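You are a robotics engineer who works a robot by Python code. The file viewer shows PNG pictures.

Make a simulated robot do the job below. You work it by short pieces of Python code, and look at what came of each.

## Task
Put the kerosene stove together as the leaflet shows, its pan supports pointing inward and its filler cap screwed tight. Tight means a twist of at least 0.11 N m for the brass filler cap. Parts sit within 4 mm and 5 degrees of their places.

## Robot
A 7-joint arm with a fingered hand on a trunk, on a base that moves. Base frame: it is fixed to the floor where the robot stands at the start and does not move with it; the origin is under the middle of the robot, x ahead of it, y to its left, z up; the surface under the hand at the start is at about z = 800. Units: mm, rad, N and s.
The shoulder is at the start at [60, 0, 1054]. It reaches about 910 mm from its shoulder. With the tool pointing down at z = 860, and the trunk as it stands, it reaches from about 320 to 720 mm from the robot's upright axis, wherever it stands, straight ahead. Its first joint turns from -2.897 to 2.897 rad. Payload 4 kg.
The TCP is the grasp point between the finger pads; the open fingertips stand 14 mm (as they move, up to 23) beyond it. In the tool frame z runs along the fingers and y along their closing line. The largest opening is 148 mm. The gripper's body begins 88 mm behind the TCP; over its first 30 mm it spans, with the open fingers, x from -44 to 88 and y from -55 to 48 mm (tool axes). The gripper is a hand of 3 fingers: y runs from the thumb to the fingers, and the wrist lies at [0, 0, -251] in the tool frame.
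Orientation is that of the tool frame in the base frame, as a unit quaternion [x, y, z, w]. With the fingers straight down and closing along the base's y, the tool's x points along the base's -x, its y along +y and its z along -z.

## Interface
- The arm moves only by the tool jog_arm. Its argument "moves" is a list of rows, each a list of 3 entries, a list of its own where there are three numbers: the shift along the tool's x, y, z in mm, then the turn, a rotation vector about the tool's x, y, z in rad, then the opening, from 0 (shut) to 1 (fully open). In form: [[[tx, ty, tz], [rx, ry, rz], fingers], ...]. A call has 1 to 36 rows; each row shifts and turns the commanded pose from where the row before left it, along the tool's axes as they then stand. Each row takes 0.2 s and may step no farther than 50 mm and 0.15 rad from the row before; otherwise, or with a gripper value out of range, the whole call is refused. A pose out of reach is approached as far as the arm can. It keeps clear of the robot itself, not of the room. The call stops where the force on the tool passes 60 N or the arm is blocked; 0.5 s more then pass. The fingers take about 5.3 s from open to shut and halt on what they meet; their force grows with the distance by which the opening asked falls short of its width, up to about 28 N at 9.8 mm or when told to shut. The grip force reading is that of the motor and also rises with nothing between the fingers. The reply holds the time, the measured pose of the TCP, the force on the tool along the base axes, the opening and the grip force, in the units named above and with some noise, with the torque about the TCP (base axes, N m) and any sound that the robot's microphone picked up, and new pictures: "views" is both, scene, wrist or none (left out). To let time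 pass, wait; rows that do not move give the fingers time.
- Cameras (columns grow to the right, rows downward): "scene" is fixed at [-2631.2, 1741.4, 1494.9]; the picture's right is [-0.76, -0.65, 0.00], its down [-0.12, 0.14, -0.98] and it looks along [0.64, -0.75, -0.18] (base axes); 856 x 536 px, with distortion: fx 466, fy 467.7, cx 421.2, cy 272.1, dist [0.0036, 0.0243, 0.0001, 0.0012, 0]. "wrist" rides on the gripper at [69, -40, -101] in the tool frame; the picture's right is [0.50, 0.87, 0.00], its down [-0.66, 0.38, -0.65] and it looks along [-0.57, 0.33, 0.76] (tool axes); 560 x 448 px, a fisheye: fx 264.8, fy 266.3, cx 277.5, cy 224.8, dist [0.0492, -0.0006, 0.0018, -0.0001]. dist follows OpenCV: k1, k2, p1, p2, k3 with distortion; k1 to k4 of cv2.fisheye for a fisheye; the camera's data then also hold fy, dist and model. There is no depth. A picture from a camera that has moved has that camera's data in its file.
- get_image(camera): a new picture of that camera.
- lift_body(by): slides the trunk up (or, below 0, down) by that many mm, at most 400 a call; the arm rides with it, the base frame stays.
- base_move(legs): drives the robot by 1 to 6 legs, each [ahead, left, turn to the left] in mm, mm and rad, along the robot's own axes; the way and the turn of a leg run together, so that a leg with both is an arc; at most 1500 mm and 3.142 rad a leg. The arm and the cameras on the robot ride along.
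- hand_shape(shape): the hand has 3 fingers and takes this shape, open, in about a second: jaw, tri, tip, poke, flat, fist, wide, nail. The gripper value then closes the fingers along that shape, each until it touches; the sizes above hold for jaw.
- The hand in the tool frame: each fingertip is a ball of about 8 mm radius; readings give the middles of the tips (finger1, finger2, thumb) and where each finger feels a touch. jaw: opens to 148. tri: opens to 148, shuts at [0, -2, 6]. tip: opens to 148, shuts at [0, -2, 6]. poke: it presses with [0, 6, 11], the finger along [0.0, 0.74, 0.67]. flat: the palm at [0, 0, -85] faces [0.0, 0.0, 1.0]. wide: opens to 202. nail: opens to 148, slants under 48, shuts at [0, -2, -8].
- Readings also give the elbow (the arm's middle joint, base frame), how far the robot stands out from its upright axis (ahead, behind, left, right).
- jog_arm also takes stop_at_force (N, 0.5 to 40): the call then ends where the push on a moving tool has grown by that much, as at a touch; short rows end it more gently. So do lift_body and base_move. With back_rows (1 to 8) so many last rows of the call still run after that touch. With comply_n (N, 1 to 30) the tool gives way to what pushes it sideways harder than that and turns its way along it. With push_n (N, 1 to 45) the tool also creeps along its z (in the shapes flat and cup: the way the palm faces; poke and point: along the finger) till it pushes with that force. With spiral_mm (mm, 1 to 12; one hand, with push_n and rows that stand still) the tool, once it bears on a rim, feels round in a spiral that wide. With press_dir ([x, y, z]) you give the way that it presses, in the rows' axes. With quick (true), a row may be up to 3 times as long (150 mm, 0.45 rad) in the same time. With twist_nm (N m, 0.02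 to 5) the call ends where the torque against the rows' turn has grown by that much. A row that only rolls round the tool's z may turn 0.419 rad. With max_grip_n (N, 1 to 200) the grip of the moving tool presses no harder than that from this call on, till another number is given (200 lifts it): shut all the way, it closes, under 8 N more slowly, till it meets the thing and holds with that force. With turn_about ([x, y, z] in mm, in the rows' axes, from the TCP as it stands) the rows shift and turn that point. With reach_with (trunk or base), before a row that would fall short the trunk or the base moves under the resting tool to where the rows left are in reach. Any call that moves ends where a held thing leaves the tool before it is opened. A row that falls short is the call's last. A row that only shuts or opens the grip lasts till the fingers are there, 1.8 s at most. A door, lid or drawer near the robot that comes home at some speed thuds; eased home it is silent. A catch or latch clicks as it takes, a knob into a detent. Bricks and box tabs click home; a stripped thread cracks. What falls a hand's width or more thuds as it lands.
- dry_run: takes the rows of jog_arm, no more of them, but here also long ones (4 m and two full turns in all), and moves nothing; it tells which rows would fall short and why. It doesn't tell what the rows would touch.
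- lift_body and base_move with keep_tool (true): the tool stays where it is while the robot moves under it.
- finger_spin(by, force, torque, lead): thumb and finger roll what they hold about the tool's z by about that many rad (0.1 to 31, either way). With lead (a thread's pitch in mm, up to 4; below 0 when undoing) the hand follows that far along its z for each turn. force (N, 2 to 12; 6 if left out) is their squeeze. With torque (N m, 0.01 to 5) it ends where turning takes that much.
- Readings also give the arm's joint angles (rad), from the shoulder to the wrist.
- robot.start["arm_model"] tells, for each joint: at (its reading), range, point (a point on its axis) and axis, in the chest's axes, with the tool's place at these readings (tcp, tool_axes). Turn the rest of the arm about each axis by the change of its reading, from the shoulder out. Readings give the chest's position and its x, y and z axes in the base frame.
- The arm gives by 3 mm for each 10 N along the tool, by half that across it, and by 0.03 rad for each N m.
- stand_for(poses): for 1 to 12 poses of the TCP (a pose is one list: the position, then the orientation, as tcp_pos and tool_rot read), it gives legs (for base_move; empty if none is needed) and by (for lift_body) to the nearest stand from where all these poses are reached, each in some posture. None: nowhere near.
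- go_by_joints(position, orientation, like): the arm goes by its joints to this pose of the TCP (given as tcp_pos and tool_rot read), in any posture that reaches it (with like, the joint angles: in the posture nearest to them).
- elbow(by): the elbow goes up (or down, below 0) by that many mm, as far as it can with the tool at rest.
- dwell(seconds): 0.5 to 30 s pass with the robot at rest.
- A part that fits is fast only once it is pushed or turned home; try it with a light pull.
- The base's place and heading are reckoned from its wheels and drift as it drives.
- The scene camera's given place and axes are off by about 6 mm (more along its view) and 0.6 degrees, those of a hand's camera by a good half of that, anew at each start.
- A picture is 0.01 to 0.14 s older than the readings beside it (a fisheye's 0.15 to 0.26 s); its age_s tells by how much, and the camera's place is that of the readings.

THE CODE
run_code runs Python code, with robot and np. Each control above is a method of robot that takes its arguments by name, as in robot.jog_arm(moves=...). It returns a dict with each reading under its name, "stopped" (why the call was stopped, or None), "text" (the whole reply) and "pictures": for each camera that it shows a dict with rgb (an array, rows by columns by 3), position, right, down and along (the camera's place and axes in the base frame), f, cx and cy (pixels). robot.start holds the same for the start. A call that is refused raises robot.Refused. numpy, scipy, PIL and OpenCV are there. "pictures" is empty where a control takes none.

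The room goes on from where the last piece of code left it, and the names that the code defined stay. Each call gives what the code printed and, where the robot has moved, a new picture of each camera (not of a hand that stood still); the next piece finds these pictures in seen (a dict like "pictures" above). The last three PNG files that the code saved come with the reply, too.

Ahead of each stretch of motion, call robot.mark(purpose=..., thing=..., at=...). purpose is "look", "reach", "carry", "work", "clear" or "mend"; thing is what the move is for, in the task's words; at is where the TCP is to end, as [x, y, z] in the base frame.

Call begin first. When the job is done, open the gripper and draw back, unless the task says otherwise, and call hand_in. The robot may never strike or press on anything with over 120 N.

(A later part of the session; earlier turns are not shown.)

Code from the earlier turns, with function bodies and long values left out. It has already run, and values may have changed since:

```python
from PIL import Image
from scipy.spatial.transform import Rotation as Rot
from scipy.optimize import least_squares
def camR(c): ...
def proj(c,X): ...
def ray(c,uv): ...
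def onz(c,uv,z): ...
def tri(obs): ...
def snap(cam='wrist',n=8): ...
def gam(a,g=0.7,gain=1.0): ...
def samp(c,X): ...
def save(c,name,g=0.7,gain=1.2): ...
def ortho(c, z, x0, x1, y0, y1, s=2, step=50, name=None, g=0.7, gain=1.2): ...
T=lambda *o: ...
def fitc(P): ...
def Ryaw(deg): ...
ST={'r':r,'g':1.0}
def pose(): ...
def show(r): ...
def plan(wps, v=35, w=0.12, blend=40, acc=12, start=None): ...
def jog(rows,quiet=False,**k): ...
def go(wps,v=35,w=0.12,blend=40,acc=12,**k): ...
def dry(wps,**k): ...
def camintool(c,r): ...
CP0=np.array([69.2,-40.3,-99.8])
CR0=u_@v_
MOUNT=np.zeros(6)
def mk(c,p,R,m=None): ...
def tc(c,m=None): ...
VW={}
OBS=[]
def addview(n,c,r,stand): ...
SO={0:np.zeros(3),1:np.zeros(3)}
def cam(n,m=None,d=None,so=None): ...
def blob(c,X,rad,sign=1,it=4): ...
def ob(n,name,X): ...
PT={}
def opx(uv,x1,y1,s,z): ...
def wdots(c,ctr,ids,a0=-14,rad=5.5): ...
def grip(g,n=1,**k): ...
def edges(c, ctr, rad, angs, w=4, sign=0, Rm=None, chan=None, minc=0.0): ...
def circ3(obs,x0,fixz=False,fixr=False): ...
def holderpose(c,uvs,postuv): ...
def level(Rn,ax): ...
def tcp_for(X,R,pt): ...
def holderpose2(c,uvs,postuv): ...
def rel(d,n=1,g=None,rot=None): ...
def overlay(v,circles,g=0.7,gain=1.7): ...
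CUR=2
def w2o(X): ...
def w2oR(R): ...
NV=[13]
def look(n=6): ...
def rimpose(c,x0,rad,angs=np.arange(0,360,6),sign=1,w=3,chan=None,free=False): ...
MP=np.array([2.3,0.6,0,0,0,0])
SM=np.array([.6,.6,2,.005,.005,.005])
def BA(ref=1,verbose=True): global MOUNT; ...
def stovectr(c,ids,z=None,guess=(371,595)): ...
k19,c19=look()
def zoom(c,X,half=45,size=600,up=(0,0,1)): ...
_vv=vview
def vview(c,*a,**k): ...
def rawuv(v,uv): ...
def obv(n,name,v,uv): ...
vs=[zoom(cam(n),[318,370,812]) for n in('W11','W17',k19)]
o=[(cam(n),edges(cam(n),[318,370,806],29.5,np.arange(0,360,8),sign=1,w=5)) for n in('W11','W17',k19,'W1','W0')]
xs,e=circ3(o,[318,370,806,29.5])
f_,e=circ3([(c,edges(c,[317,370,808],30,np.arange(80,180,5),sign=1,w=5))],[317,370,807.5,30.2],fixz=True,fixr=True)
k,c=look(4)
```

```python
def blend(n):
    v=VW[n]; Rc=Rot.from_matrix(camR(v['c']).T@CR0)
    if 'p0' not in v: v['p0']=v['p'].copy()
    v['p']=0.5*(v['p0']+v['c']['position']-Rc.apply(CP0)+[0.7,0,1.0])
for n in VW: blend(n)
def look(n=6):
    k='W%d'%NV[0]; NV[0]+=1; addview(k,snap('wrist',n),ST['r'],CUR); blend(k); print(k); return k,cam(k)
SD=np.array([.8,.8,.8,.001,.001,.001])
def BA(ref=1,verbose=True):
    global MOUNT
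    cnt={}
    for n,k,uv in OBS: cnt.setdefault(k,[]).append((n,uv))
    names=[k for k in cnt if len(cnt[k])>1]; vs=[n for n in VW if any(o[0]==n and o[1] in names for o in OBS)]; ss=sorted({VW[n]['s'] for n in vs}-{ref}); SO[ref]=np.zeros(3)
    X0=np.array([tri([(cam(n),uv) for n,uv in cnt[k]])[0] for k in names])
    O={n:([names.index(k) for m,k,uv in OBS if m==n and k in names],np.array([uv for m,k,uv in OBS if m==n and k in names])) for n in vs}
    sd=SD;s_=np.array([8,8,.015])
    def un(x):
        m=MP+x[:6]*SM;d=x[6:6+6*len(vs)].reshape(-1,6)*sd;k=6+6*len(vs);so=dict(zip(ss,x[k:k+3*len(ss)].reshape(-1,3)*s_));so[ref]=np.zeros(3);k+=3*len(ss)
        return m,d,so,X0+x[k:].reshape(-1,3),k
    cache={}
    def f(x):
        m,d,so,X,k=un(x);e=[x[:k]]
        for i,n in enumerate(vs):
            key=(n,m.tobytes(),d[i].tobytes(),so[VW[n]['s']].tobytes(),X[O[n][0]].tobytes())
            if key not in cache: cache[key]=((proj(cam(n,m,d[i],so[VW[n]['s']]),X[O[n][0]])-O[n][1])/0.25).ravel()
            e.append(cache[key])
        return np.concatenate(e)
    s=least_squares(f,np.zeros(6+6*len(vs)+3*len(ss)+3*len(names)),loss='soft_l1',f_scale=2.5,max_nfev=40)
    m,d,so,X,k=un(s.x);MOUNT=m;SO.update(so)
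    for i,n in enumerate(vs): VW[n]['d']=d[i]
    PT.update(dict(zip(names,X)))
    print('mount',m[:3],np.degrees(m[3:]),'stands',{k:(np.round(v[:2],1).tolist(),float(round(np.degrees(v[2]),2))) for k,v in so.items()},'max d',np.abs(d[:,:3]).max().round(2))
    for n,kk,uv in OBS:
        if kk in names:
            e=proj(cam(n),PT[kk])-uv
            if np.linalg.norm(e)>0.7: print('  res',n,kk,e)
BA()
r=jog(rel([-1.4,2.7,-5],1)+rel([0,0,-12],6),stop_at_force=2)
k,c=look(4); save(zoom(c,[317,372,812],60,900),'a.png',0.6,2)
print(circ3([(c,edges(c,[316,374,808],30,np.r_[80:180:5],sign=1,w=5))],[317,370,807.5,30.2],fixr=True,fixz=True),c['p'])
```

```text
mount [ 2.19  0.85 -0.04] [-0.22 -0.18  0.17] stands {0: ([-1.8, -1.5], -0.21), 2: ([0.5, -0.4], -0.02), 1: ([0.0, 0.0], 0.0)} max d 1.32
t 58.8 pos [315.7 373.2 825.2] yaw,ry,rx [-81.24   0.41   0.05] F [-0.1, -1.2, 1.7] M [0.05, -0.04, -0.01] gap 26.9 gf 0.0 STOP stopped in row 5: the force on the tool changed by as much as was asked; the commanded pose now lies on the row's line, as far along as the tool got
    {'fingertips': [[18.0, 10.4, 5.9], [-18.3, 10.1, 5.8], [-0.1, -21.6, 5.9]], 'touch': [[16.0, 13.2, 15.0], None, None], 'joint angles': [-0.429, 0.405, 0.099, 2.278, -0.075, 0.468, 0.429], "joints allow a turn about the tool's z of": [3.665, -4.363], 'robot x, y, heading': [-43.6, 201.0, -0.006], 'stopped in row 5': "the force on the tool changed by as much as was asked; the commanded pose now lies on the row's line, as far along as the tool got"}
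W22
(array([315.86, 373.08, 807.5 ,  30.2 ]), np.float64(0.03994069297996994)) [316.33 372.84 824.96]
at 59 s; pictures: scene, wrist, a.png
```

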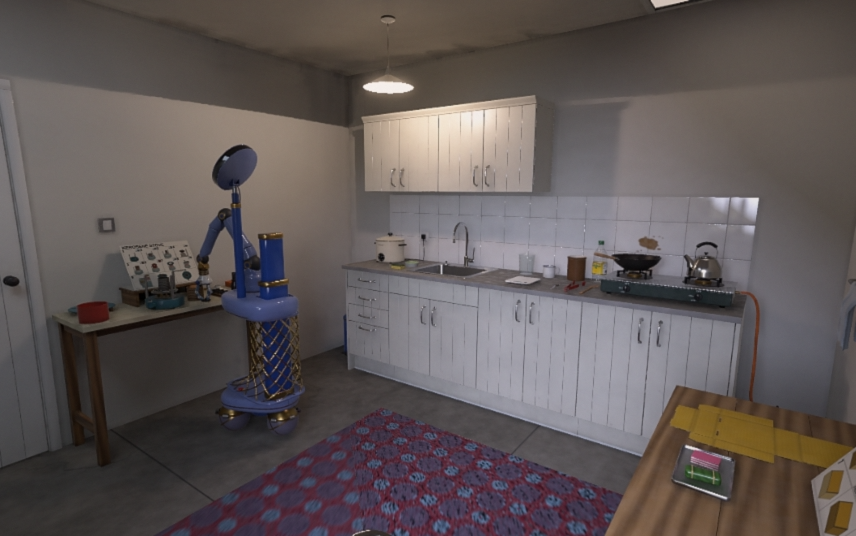

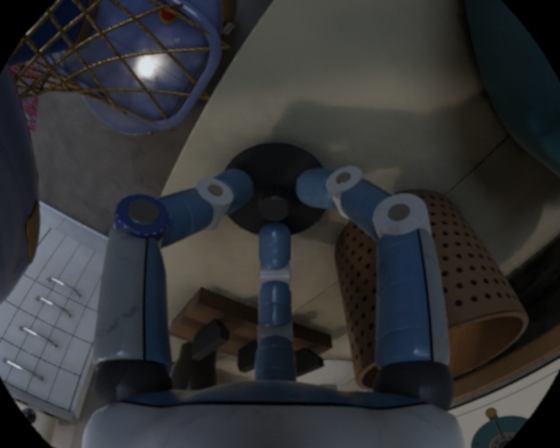

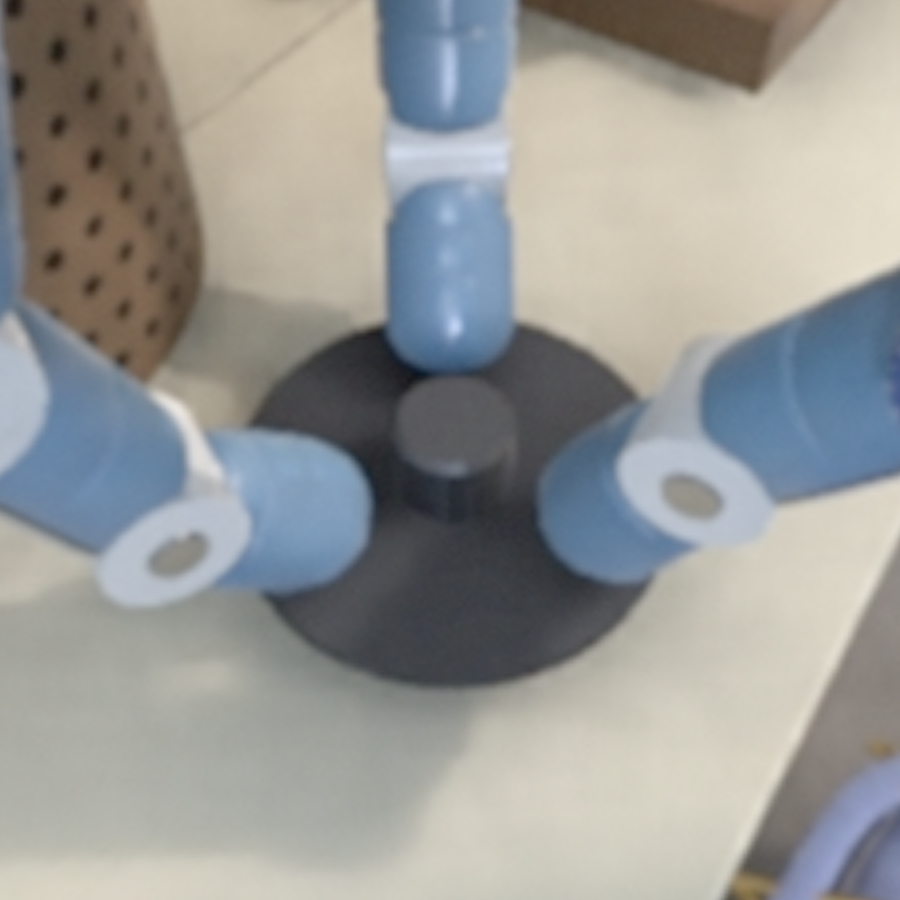

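```python
r=jog([[[0,0,0],[0,0,0],0.18]]*2+[[[0,0,0],[0,0,0],0.0]],push_n=4,max_grip_n=10)
k,c=look(4); a1=zoom(tc(VW[k]['c']),[0,0,12],50,700)
robot.mark(purpose='carry',thing='flame spreader',at=[370,595,996])
if r['finger_gap']>7:
    p,R=pose(); r=go([(p+[0,0,40],None,None)],v=15,acc=4)
    k,c=look(4); a2=zoom(tc(VW[k]['c']),[0,0,12],50,700); save(np.hstack([a1['rgb'],a2['rgb']]),'a.png',0.6,2)
```

```text
t 60.5 pos [314.3 374.1 825.9] yaw,ry,rx [-81.24   0.5    0.12] F [-1.1, 0.1, 1.8] M [-0.01, 0.05, -0.01] gap 12.7 gf 10.2 STOP None
    {'mean force': [-0.12, 0.2, 3.52], 'fingertips': [[11.2, 6.6, 5.2], [-12.5, 7.2, 4.9], [-0.4, -12.6, 4.9]], 'touch': [[6.1, 4.0, 5.4], [-7.9, 6.2, 5.6], [-1.0, -7.9, 6.9]], 'joint angles': [-0.431, 0.405, 0.099, 2.278, -0.075, 0.468, 0.431], "joints allow a turn about the tool's z of": [3.665, -4.363], 'robot x, y, heading': [-43.6, 201.0, -0.006]}
W23
t 62.1 pos [315.8 373.5 864. ] yaw,ry,rx [-81.08   0.34   0.14] F [1.1, -0.5, -1.7] M [-0.01, -0.01, 0.01] gap 12.7 gf 9.8 STOP None
    {'fingertips': [[11.2, 6.6, 5.2], [-12.5, 7.2, 4.9], [-0.4, -12.6, 4.9]], 'touch': [[5.5, 4.2, 6.1], [-7.5, 5.2, 5.2], [-0.7, -8.1, 5.8]], 'joint angles': [-0.414, 0.298, 0.115, 2.262, -0.051, 0.588, 0.408], "joints allow a turn about the tool's z of": [3.665, -4.363], 'robot x, y, heading': [-43.6, 201.0, -0.006]}
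W24
at 62 s; pictures: scene, wrist, a.png
```

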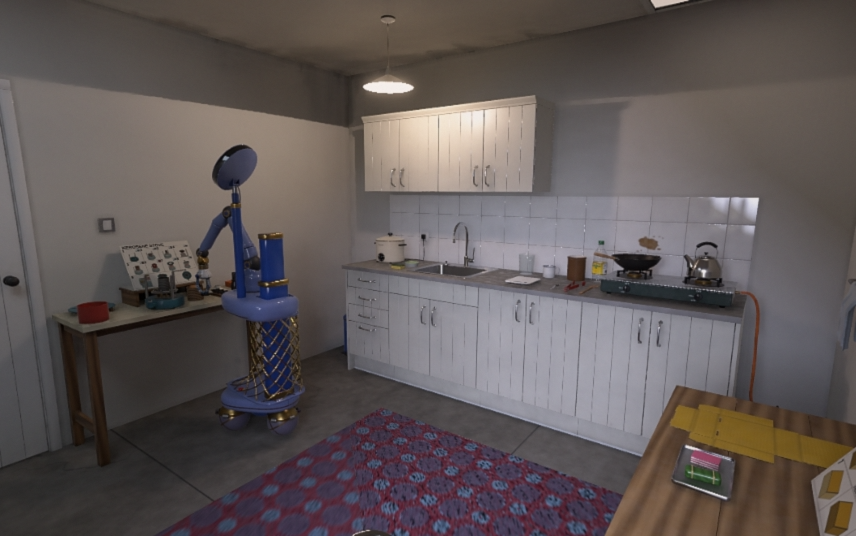

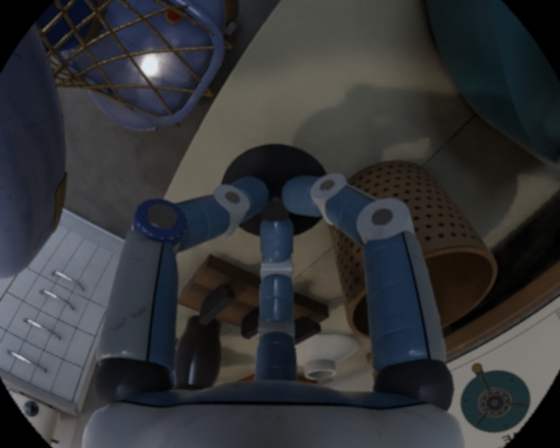

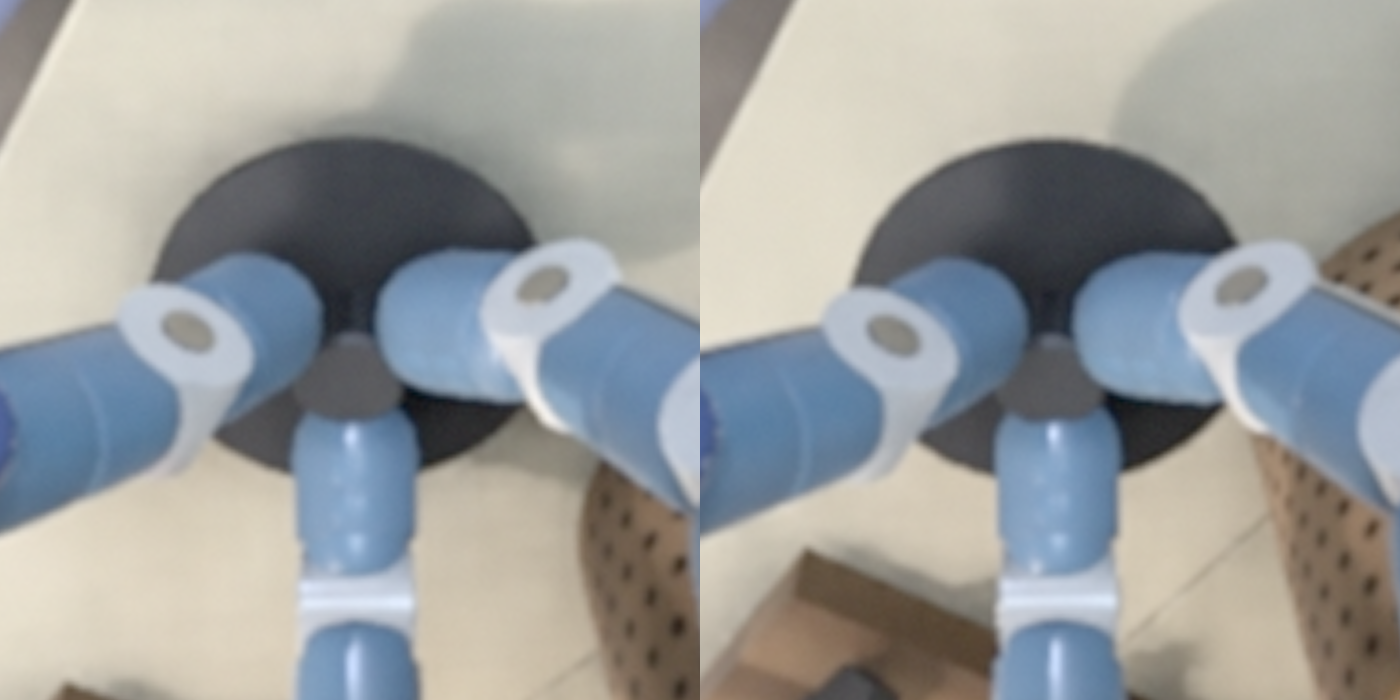

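```python
t=tc(VW[k]['c']); E=edges(t,[-0.7,0.3,17],30.2,np.arange(-75,16,5),sign=1,w=3); sp,e=circ3([(t,E)],[0,0,17.3,30.2],fixz=True,fixr=True); print(sp,e)
p,R=pose()
r=go([([p[0],p[1],1000],None,None),([330,420,1062],None,None),([370,595,1062],Ryaw(-95),None),([370,595,1022],None,None)],v=33,acc=8,blend=30)
k,c=look(); sc=stovectr(c,range(2,7),guess=(370,595))
E=edges(c,[*sc,978],26.7,np.arange(70,165,5),sign=1,w=3); tb,e=circ3([(c,E)],[*sc,978,26.7],fixz=True,fixr=True); print('tube',tb,e)
print('spigot',c['p']+c['R'].apply([sp[0],sp[1],25]))
save(zoom(c,[370,595,978],60,900),'a.png',0.6,2)
```

```text
[-0.2   0.28 17.3  30.2 ] 0.0735638916862662
t 66.0 pos [ 366.7  593.6 1022.3] yaw,ry,rx [-94.78  -0.39  -0.26] F [0.0, 0.7, -0.9] M [-0.01, -0.02, -0.02] gap 12.7 gf 9.6 STOP None
    {'fingertips': [[11.2, 6.6, 5.2], [-12.3, 6.5, 5.3], [-0.4, -12.6, 4.9]], 'touch': [[5.7, 4.4, 5.1], [-7.8, 3.8, 6.8], [-1.0, -8.5, 6.5]], 'joint angles': [-0.707, 0.539, 0.22, 1.314, -0.122, 1.302, 1.011], "joints allow a turn about the tool's z of": [2.269, -4.538], 'robot x, y, heading': [-43.6, 201.0, -0.006]}
W25
stove [368.99 594.04] 906.239305479666 0.19429288269676093
tube [369.13 594.47 978.    26.7 ] 0.029541904679600606
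spigot [367.75 593.35 997.3 ]
at 66 s; pictures: scene, wrist, a.png
```

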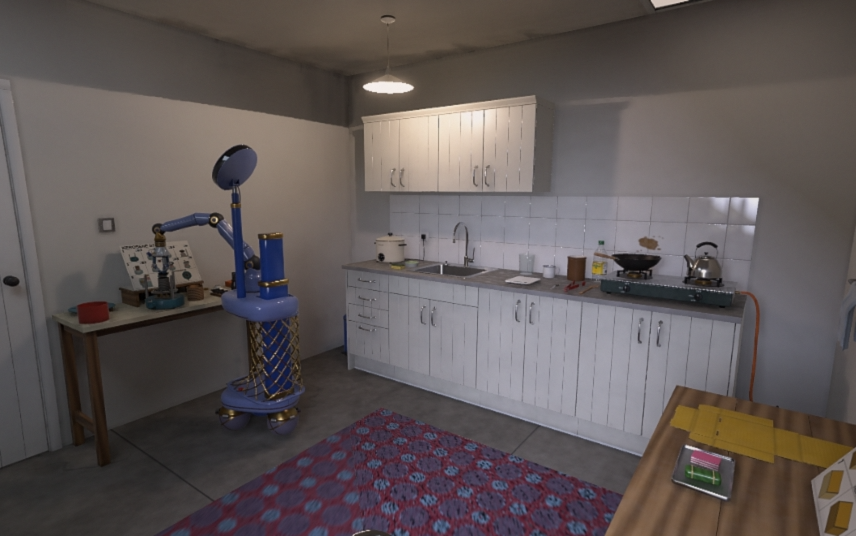

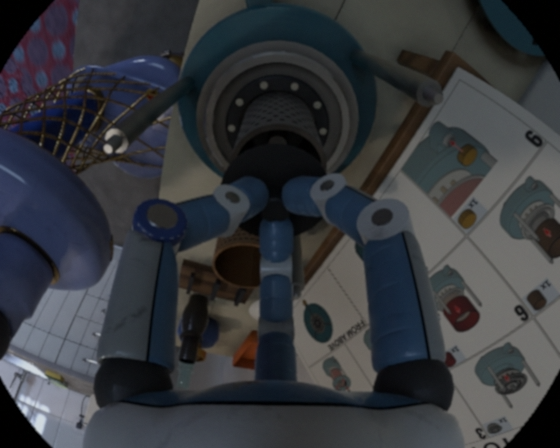

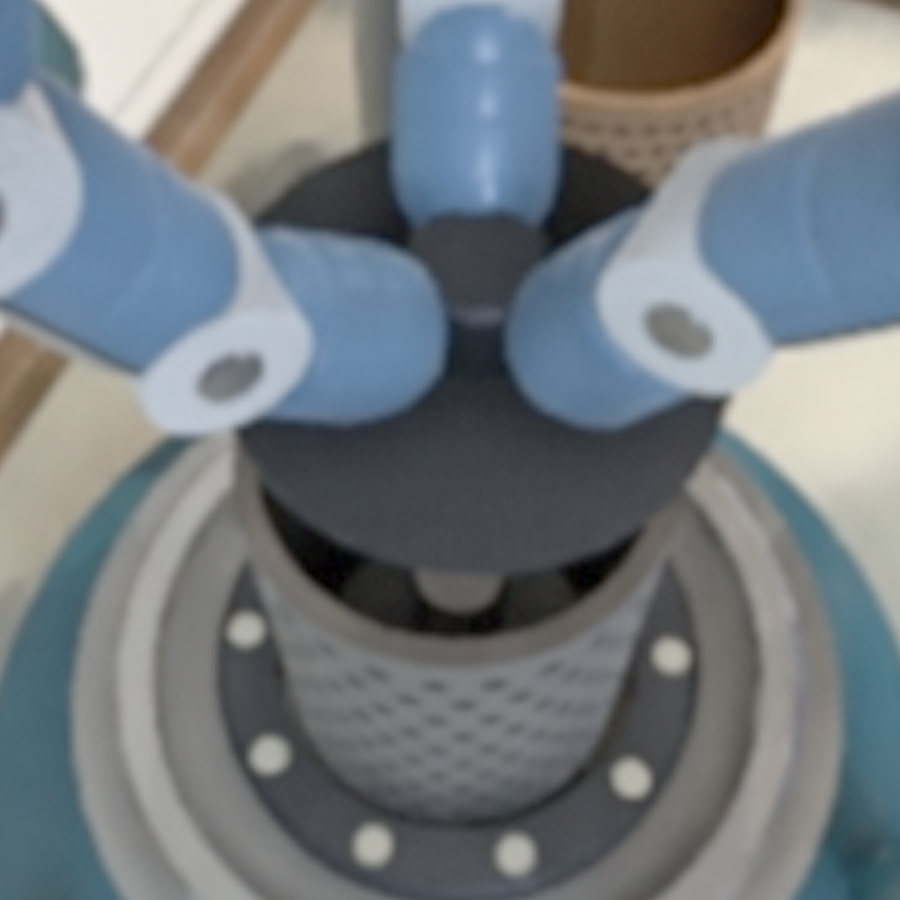

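```python
r=jog(rel([1.35,1.0,-10],2)+rel([0,0,-21],7),stop_at_force=3)
k,c=look(); sc=stovectr(c,range(2,6),guess=(370,595)); print('disc underside',c['p']+c['R'].apply([sp[0],sp[1],17.5]))
save(zoom(c,[370,595,978],60,900),'a.png',0.6,2)
```

```text
t 68.4 pos [369.  595.7 995.7] yaw,ry,rx [-94.78  -0.23  -0.25] F [-0.6, -0.5, 1.7] M [0.01, 0.0, 0.0] gap 12.8 gf 10.1 STOP stopped in row 9: the force on the tool changed by as much as was asked; the commanded pose now lies on the row's line, as far along as the tool got
    {'fingertips': [[11.2, 6.6, 5.2], [-12.8, 8.3, 5.1], [-0.4, -12.6, 4.9]], 'touch': [[5.9, 4.6, 5.0], [-7.7, 5.0, 6.3], [-0.3, -8.1, 7.1]], 'joint angles': [-0.705, 0.562, 0.216, 1.358, -0.126, 1.236, 1.012], "joints allow a turn about the tool's z of": [2.269, -4.538], 'robot x, y, heading': [-43.6, 201.0, -0.006], 'stopped in row 9': "the force on the tool changed by as much as was asked; the commanded pose now lies on the row's line, as far along as the tool got"}
W26
stove [368.88 595.3 ] 906.239305479666 0.28589908786547014
disc underside [370.   594.88 978.27]
at 68 s; pictures: scene, wrist, a.png
```

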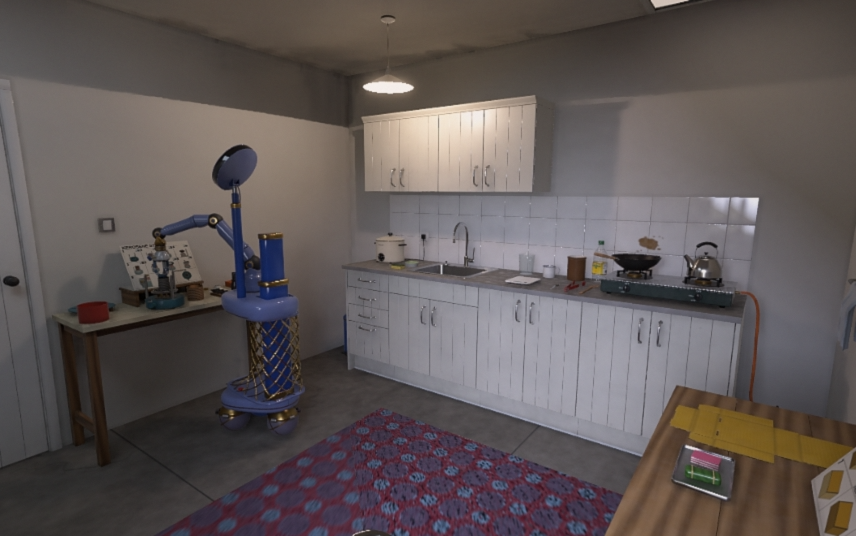

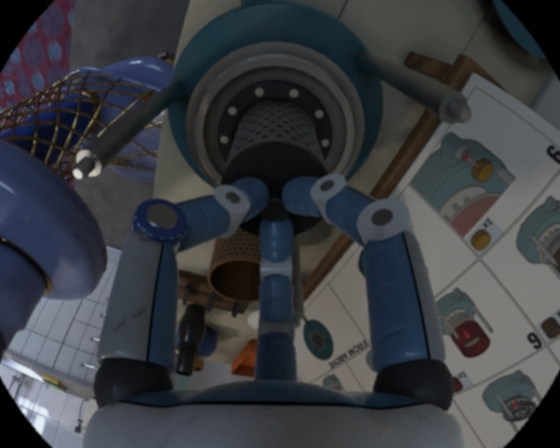

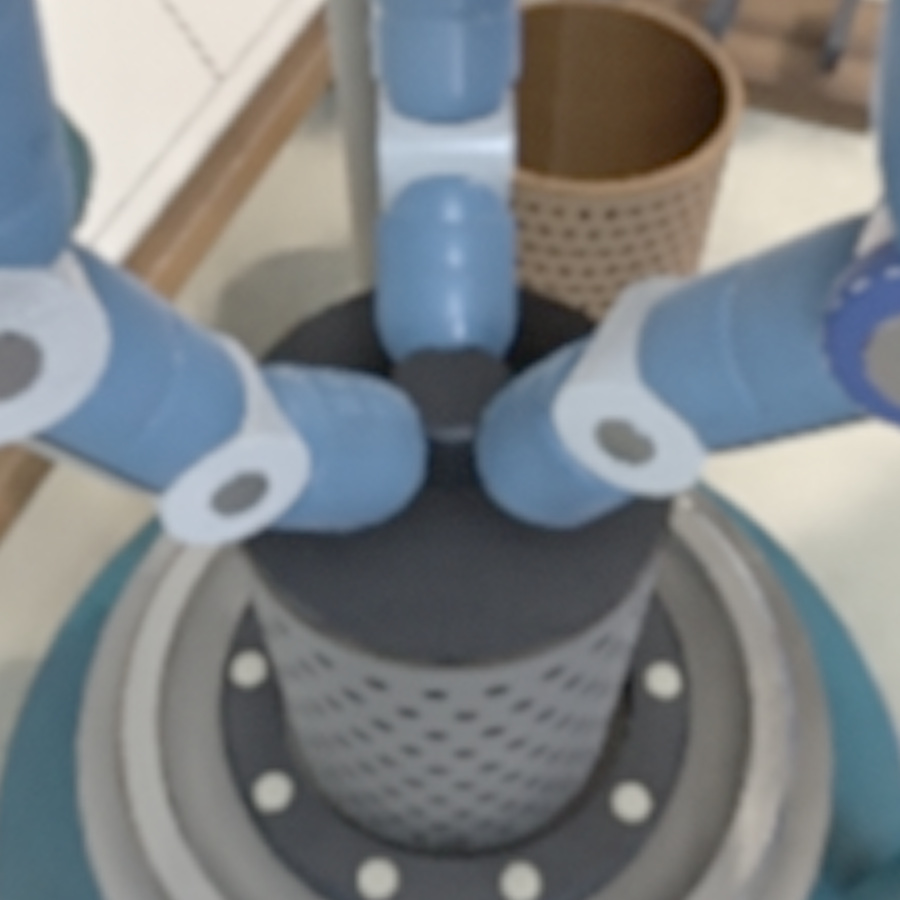

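```python
o=[(cam(n),edges(cam(n),[416,389,888],46.5,a,sign=1,w=6)) for n,a in(('W10',np.arange(0,360,8)),('W1',np.arange(0,360,8)),('W0',np.arange(0,360,8)),('W26',np.arange(110,290,8)))]
xo,e=circ3(o,[416,389,888,46.5]); print(xo,e)
robot.mark(purpose='clear',thing='flame spreader',at=[369,595,1045])
r=grip(0.2,quiet=True)
p,R=pose()
r=go([([p[0],p[1],1045],None,0.3)],v=30,acc=12,quiet=True)
k27,c27=look()
robot.mark(purpose='reach',thing='outer burner tube',at=[float(xo[0]),float(xo[1]),876])
r=go([([xo[0],xo[1]+10,1048],Ryaw(-88),0.65),([xo[0],xo[1],945],Ryaw(-88),0.8)],v=33,acc=12,blend=30)
k28,c28=look()
E=edges(c28,xo[:3],xo[3],np.arange(0,360,6),sign=1,w=4); xo2,e=circ3([(c28,E)],xo,fixz=True); print(xo2,e,c28['p'])
Image.fromarray(overlay(zoom(c28,[*xo[:2],860],90,900),[(xo2[:3],xo2[3]),(xo2[:3],xo2[3]+3.2),([*xo2[:2],800],xo2[3]+3.2)])).save('a.png')
save(zoom(c27,[370,595,960],70,800),'b.png',0.6,1.8)
```

```text
[417.44 390.35 885.07  45.84] 0.3828769746339873
W27
t 74.8 pos [417.4 391.9 944.2] yaw,ry,rx [-88.38   0.     0.32] F [-0.2, 0.7, -0.8] M [0.02, -0.01, 0.03] gap 118.8 gf 0.1 STOP None
    {'fingertips': [[58.3, 34.6, 5.8], [-58.5, 33.3, 6.6], [0.5, -67.5, 5.9]], 'joint angles': [-0.326, 0.374, 0.14, 1.826, -0.056, 0.946, 0.457], "joints allow a turn about the tool's z of": [3.491, -4.363], 'robot x, y, heading': [-43.6, 201.0, -0.006]}
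W28
[416.85 390.4  885.07  46.37] 0.0843135401331061 [417.58 391.47 944.31]
at 75 s; pictures: scene, wrist, a.png, b.png
```

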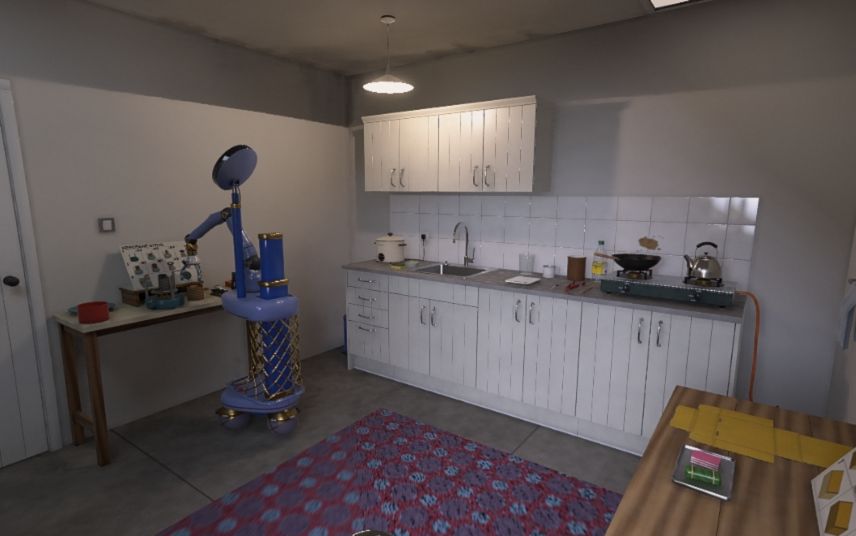

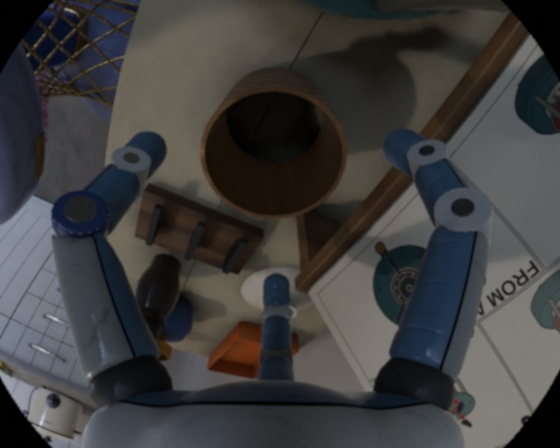

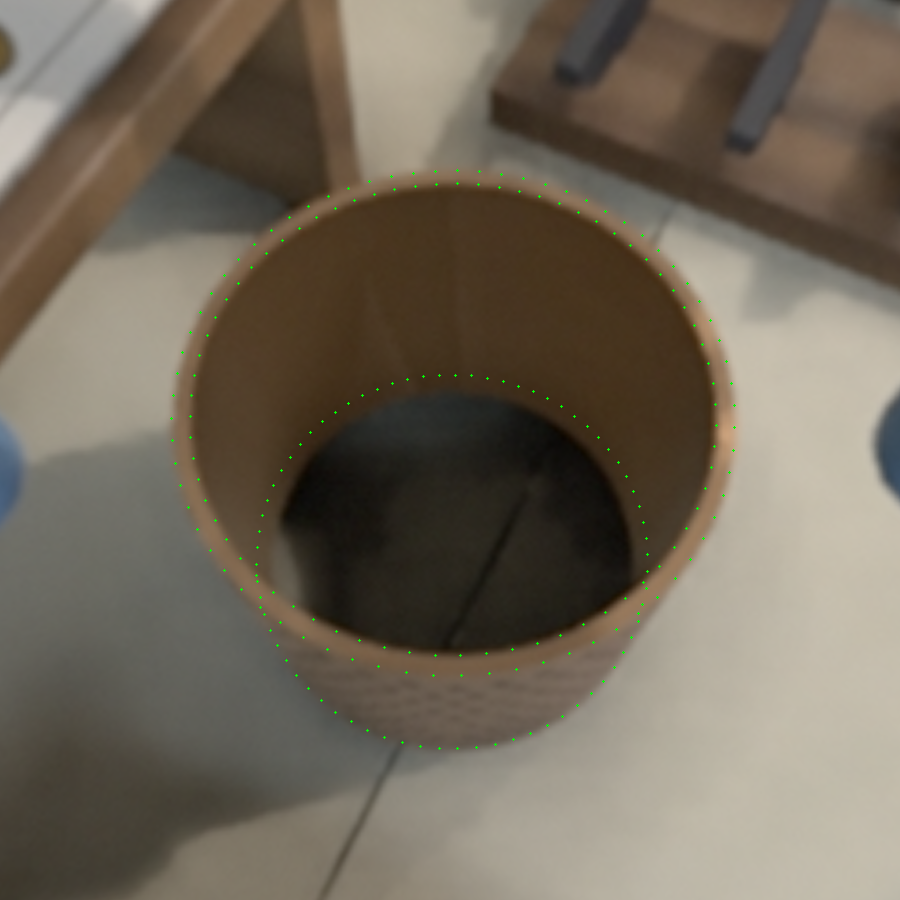

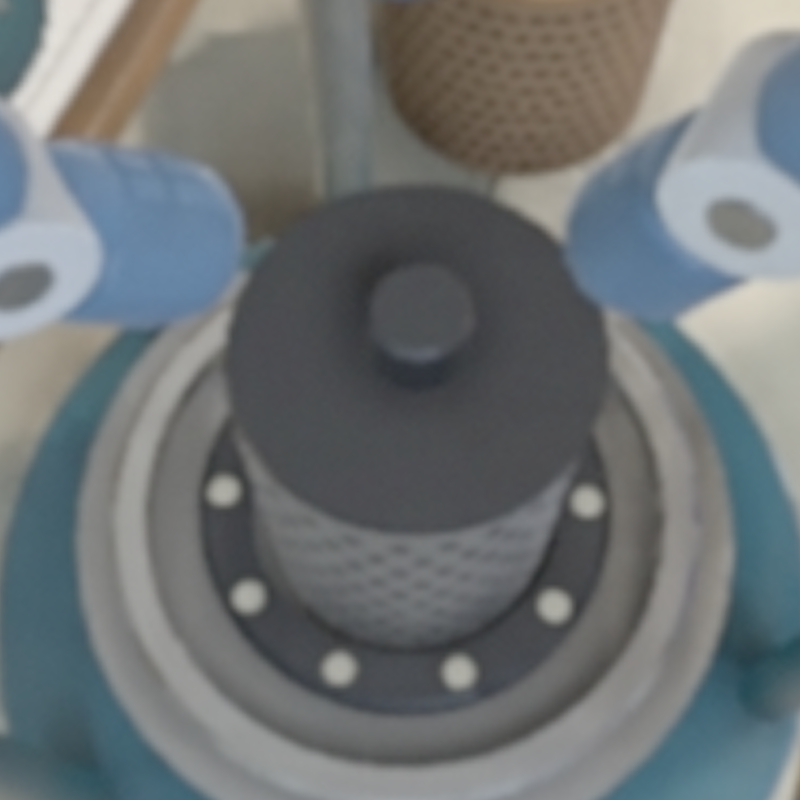

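```python
p,R=pose(); d=np.r_[xo2[:2]-c28['p'][:2],873-c28['p'][2]]
r=go([(p+d,None,0.77)],v=22,acc=9)
k,c=look(4); E=edges(c,xo2[:3],46.3,np.arange(0,360,8),sign=1,w=4); f_,e=circ3([(c,E)],xo2,fixz=True); print(f_,e,len(E),c['p'])
if len(E)>25 and e<0.4 and np.linalg.norm(f_[:2]-c['p'][:2])<4:
    r=grip(0,1,max_grip_n=18); k,c=look(4); t=rimpose(VW[k]['c'],[0,0,-12],46.2,angs=np.r_[-65:6:5,70:240:6])
```

```text
t 76.3 pos [415.3 391.3 874.9] yaw,ry,rx [-88.38   0.     0.32] F [-0.2, -0.2, 0.4] M [-0.04, -0.01, 0.03] gap 114.2 gf 0.0 STOP None
    {'fingertips': [[57.2, 32.0, 5.9], [-56.3, 32.3, 5.6], [0.0, -66.4, 6.0]], 'joint angles': [-0.337, 0.489, 0.127, 1.899, -0.077, 0.757, 0.475], "joints allow a turn about the tool's z of": [3.491, -4.189], 'robot x, y, heading': [-43.6, 201.0, -0.006]}
W29
[417.55 389.58 885.07  46.99] 0.05206242398257643 44 [416.42 390.47 874.63]
t 78.2 pos [416.7 391.7 872.7] yaw,ry,rx [-88.38   0.     0.32] F [-0.1, 0.7, -0.2] M [0.05, -0.02, -0.05] gap 90.5 gf 18.2 STOP None
    {'mean force': [0.03, 0.07, -0.12], 'fingertips': [[46.0, 27.1, 6.1], [-45.2, 25.6, 5.9], [-0.8, -54.5, 6.1]], 'touch': [[42.3, 23.8, 6.4], [-41.3, 23.2, 5.9], [1.4, -49.8, 5.5]], 'joint angles': [-0.339, 0.49, 0.127, 1.899, -0.077, 0.756, 0.475], "joints allow a turn about the tool's z of": [3.491, -4.189], 'robot x, y, heading': [-43.6, 201.0, -0.006]}
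W30
rim [  0.23  -0.72 -12.65] axis [-0.0054, 0.0025, 1.0] err 0.025 44
at 78 s; pictures: scene, wrist
```

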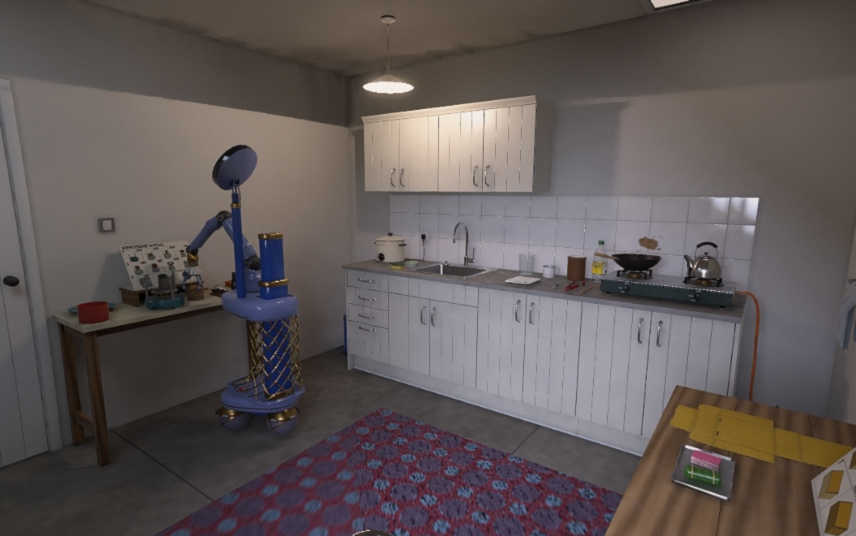

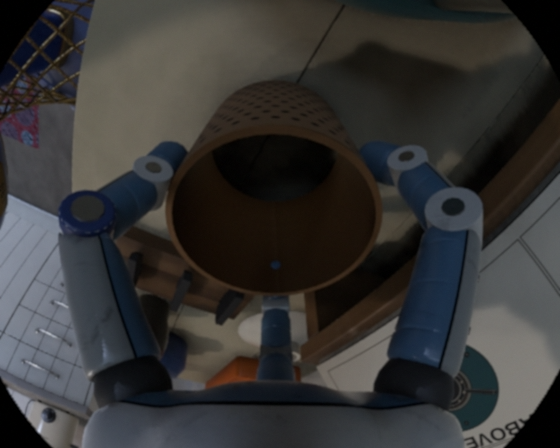

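```python
for i,X in zip(range(1,7),wdots(c27,[369.5,594.5,906.3],range(1,7))): ob(k27,'s%d'%i,X)
BA(); SC=fitc([PT[k] for k in PT if k[0]=='s' and k[1].isdigit()])[:2]; print(SC)
o=[(cam(n),edges(cam(n),[*SC,903],56.3,a,sign=1,w=3)) for n,a in(('W10',np.r_[100:420:6]),('W18',np.r_[10:230:6]),('W27',np.r_[20:220:6]))]
RG,e=circ3(o,[*SC,903,56.3]); print('ring inner edge',RG,e)
c=cam(k27); print('spreader',circ3([(c,edges(c,[*SC,981],30,np.r_[200:380:6],sign=1,w=3))],[*SC,981,30],fixz=True))
robot.mark(purpose='carry',thing='outer burner tube',at=[370,595,970])
p,R=pose()
r=go([([p[0],p[1],1112],Ryaw(-80),None),(w2o([*SC,1112]),Ryaw(-28),None),(w2o([*SC,1062]),None,None)],v=33,acc=8,blend=25)
k,c=look(); t=rimpose(VW[k]['c'],[0,0,-12],46.2,angs=np.r_[-65:6:5,70:240:6]); ax=t[1]*np.sign(t[1][2]); bot=c['p']+c['R'].apply(t[0]+85*ax); print('bottom',bot)
f_,e=circ3([(c,edges(c,RG[:3],RG[3],np.r_[130:235:5],sign=1,w=3.5))],RG,fixz=True,fixr=True); print(f_,e)
save(zoom(c,[370,595,950],90,900),'a.png',0.6,1.8)
```

```text
mount [ 2.2   0.83 -0.05] [-0.23 -0.2   0.16] stands {0: ([-1.8, -1.6], -0.21), 2: ([0.6, -0.4], 0.01), 1: ([0.0, 0.0], 0.0)} max d 1.96
[369.51 594.75]
ring inner edge [369.56 594.73 905.44  55.81] 0.09339276503494176
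spreader (array([368.08, 594.26, 981.  ,  29.81]), np.float64(0.1713288939819524))
t 83.4 pos [ 367.5  593.  1063. ] yaw,ry,rx [-27.88  -0.22  -0.06] F [-0.4, 0.3, -0.3] M [-0.01, 0.0, 0.01] gap 90.4 gf 18.0 STOP None
    {'fingertips': [[46.0, 27.1, 6.1], [-45.2, 25.6, 5.9], [-0.8, -54.5, 6.1]], 'touch': [[42.2, 23.7, 6.3], [-40.7, 23.1, 4.8], [1.0, -50.7, 5.7]], 'joint angles': [-0.6, 0.538, 0.4, 1.218, -0.206, 1.424, -0.11], "joints allow a turn about the tool's z of": [3.316, -3.142], 'robot x, y, heading': [-43.6, 201.0, -0.006]}
W31
rim [ -0.4   -0.16 -12.18] axis [-0.0361, 0.0159, 0.9992] err 0.304 43
bottom [372.11 593.17 990.43]
[369.97 595.73 905.44  55.81] 0.056690025698770796
at 83 s; pictures: scene, wrist, a.png
```

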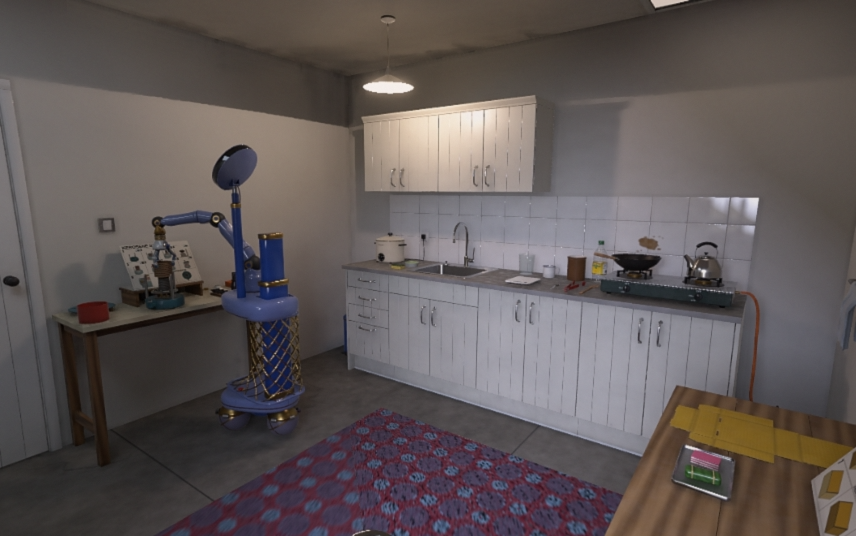

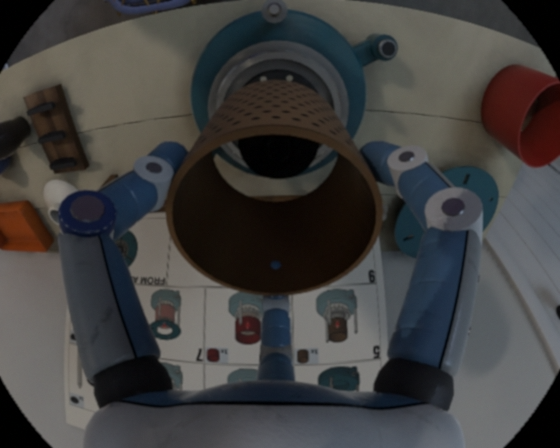

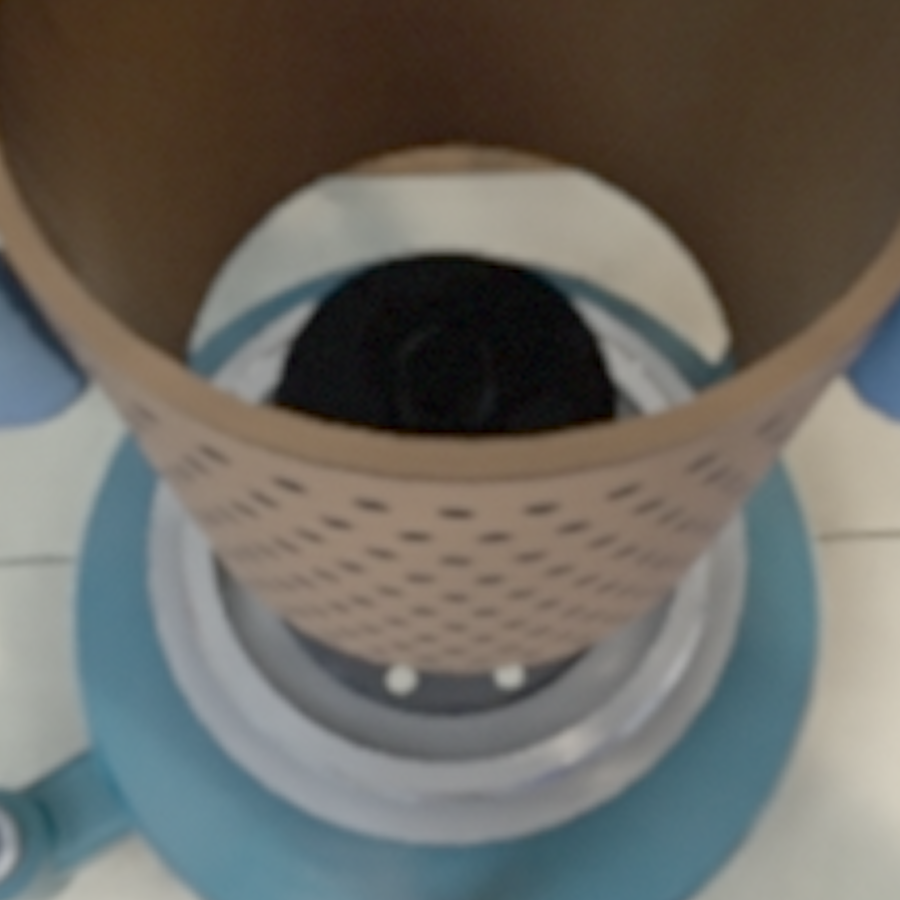

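```python
t=tc(VW[k]['c']); E=edges(t,[0,-0.5,72.4],46.2,np.r_[85:216:5],sign=-1,w=3); ob_,e=circ3([(t,E)],[0,-0.5,72.4,46.2],fixz=True); print(ob_,e)
t30=tc(VW['W30']['c']); print(circ3([(t30,edges(t30,[0,-0.5,72.4],49.4,np.r_[-65:6:5],sign=1,w=3))],[0,-0.5,72.4,49.4],fixz=True,fixr=True))
sc=stovectr(c,(5,6),guess=(370,595.5)); bot=c['p']+c['R'].apply(ob_[:3]); print(bot)
tg=(sc+f_[:2])/2
p,R=pose(); r=go([(p+np.r_[tg-bot[:2],918-bot[2]],None,None)],v=20,acc=8)
k,c=look(); bot=c['p']+c['R'].apply(ob_[:3])
f_,e=circ3([(c,edges(c,RG[:3],RG[3],np.r_[130:235:5],sign=1,w=3.5))],RG,fixz=True,fixr=True); print(f_,e,bot,f_[:2]-bot[:2])
save(zoom(c,[370,595,950],90,900),'a.png',0.6,1.8)
```

```text
[ 1.22 -1.33 72.4  45.81] 0.05470836018765368
(array([ 0.18, -0.67, 72.4 , 49.4 ]), np.float64(0.035686451869700875))
stove [370.22 594.68] 906.5140774162114 0.07037297173601154
[366.78 593.13 990.77]
t 84.9 pos [370.6 595.7 989.7] yaw,ry,rx [-27.88  -0.19  -0.17] F [-0.4, 0.3, -1.1] M [0.0, 0.0, -0.01] gap 90.4 gf 17.9 STOP None
    {'fingertips': [[46.4, 26.1, 6.1], [-45.2, 25.6, 5.9], [-0.8, -54.5, 6.1]], 'touch': [[42.2, 23.4, 6.2], [-40.6, 23.8, 5.4], [1.9, -50.0, 5.5]], 'joint angles': [-0.597, 0.59, 0.384, 1.363, -0.227, 1.232, -0.091], "joints allow a turn about the tool's z of": [3.84, -3.316], 'robot x, y, heading': [-43.6, 201.0, -0.006]}
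W32
[369.01 594.55 905.44  55.81] 0.040905210126382485 [369.16 594.94 917.25] [-0.15 -0.39]
at 85 s; pictures: scene, wrist, a.png
```

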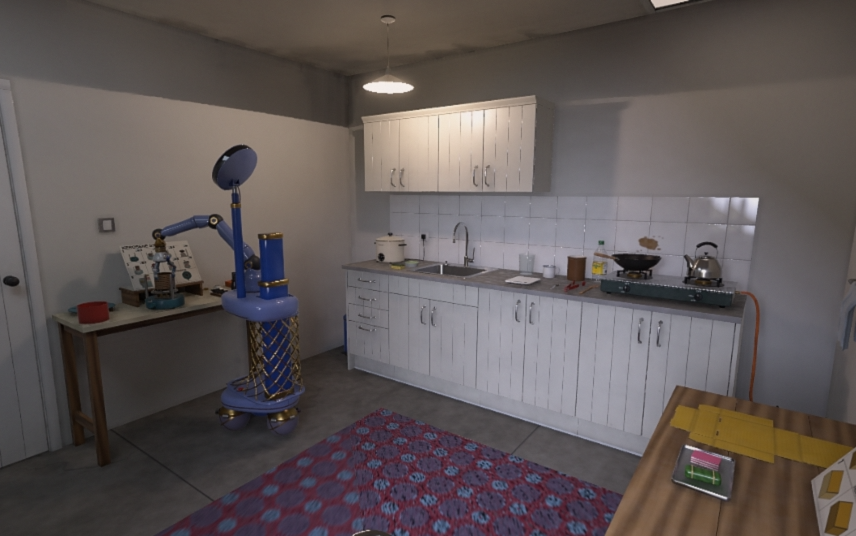

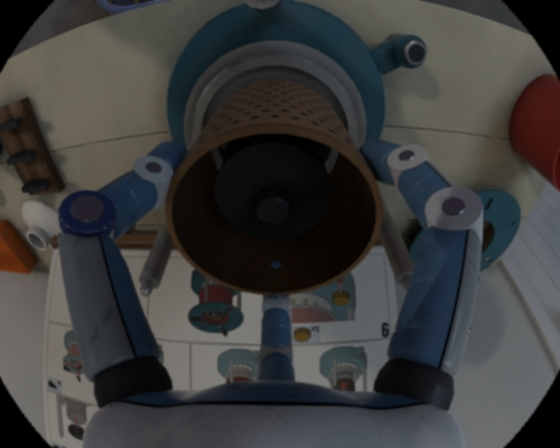

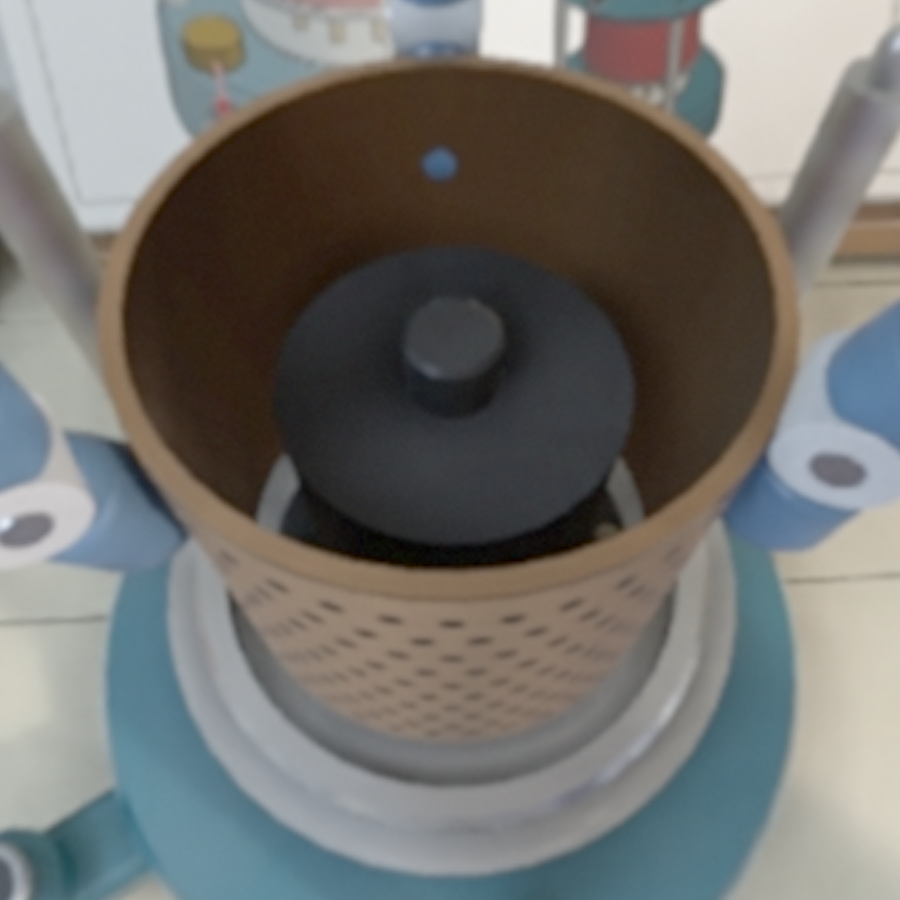

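```python
r=jog(rel([-0.7,-0.4,-5],1)+rel([0,0,-21],7),stop_at_force=5)
k,c=look(); bot=c['p']+c['R'].apply([0.7,-1,72.4])
f_,e=circ3([(c,edges(c,RG[:3],RG[3],np.r_[130:235:5],sign=1,w=2.5))],RG,fixz=True,fixr=True); print(f_,e,bot)
save(zoom(c,[370,595,950],90,900),'a.png',0.6,1.8)
```

```text
t 87.0 pos [368.7 596.2 971.8] yaw,ry,rx [-27.77   0.08   0.14] F [0.3, 0.7, 1.9] M [0.02, 0.07, -0.01] gap 90.4 gf 17.7 STOP stopped in row 8: the force on the tool changed by as much as was asked; the commanded pose now lies on the row's line, as far along as the tool got
    {'fingertips': [[46.4, 26.1, 6.1], [-45.2, 25.6, 5.9], [-0.8, -54.5, 6.1]], 'touch': [[41.9, 23.9, 5.5], [-41.3, 22.6, 6.3], [0.9, -50.1, 6.5]], 'joint angles': [-0.597, 0.602, 0.38, 1.398, -0.23, 1.185, -0.086], "joints allow a turn about the tool's z of": [3.84, -3.316], 'robot x, y, heading': [-43.6, 201.0, -0.006], 'stopped in row 8': "the force on the tool changed by as much as was asked; the commanded pose now lies on the row's line, as far along as the tool got"}
W33
[368.54 595.45 905.44  55.81] 0.025506297148950807 [368.31 595.75 899.61]
at 87 s; pictures: scene, wrist, a.png
```

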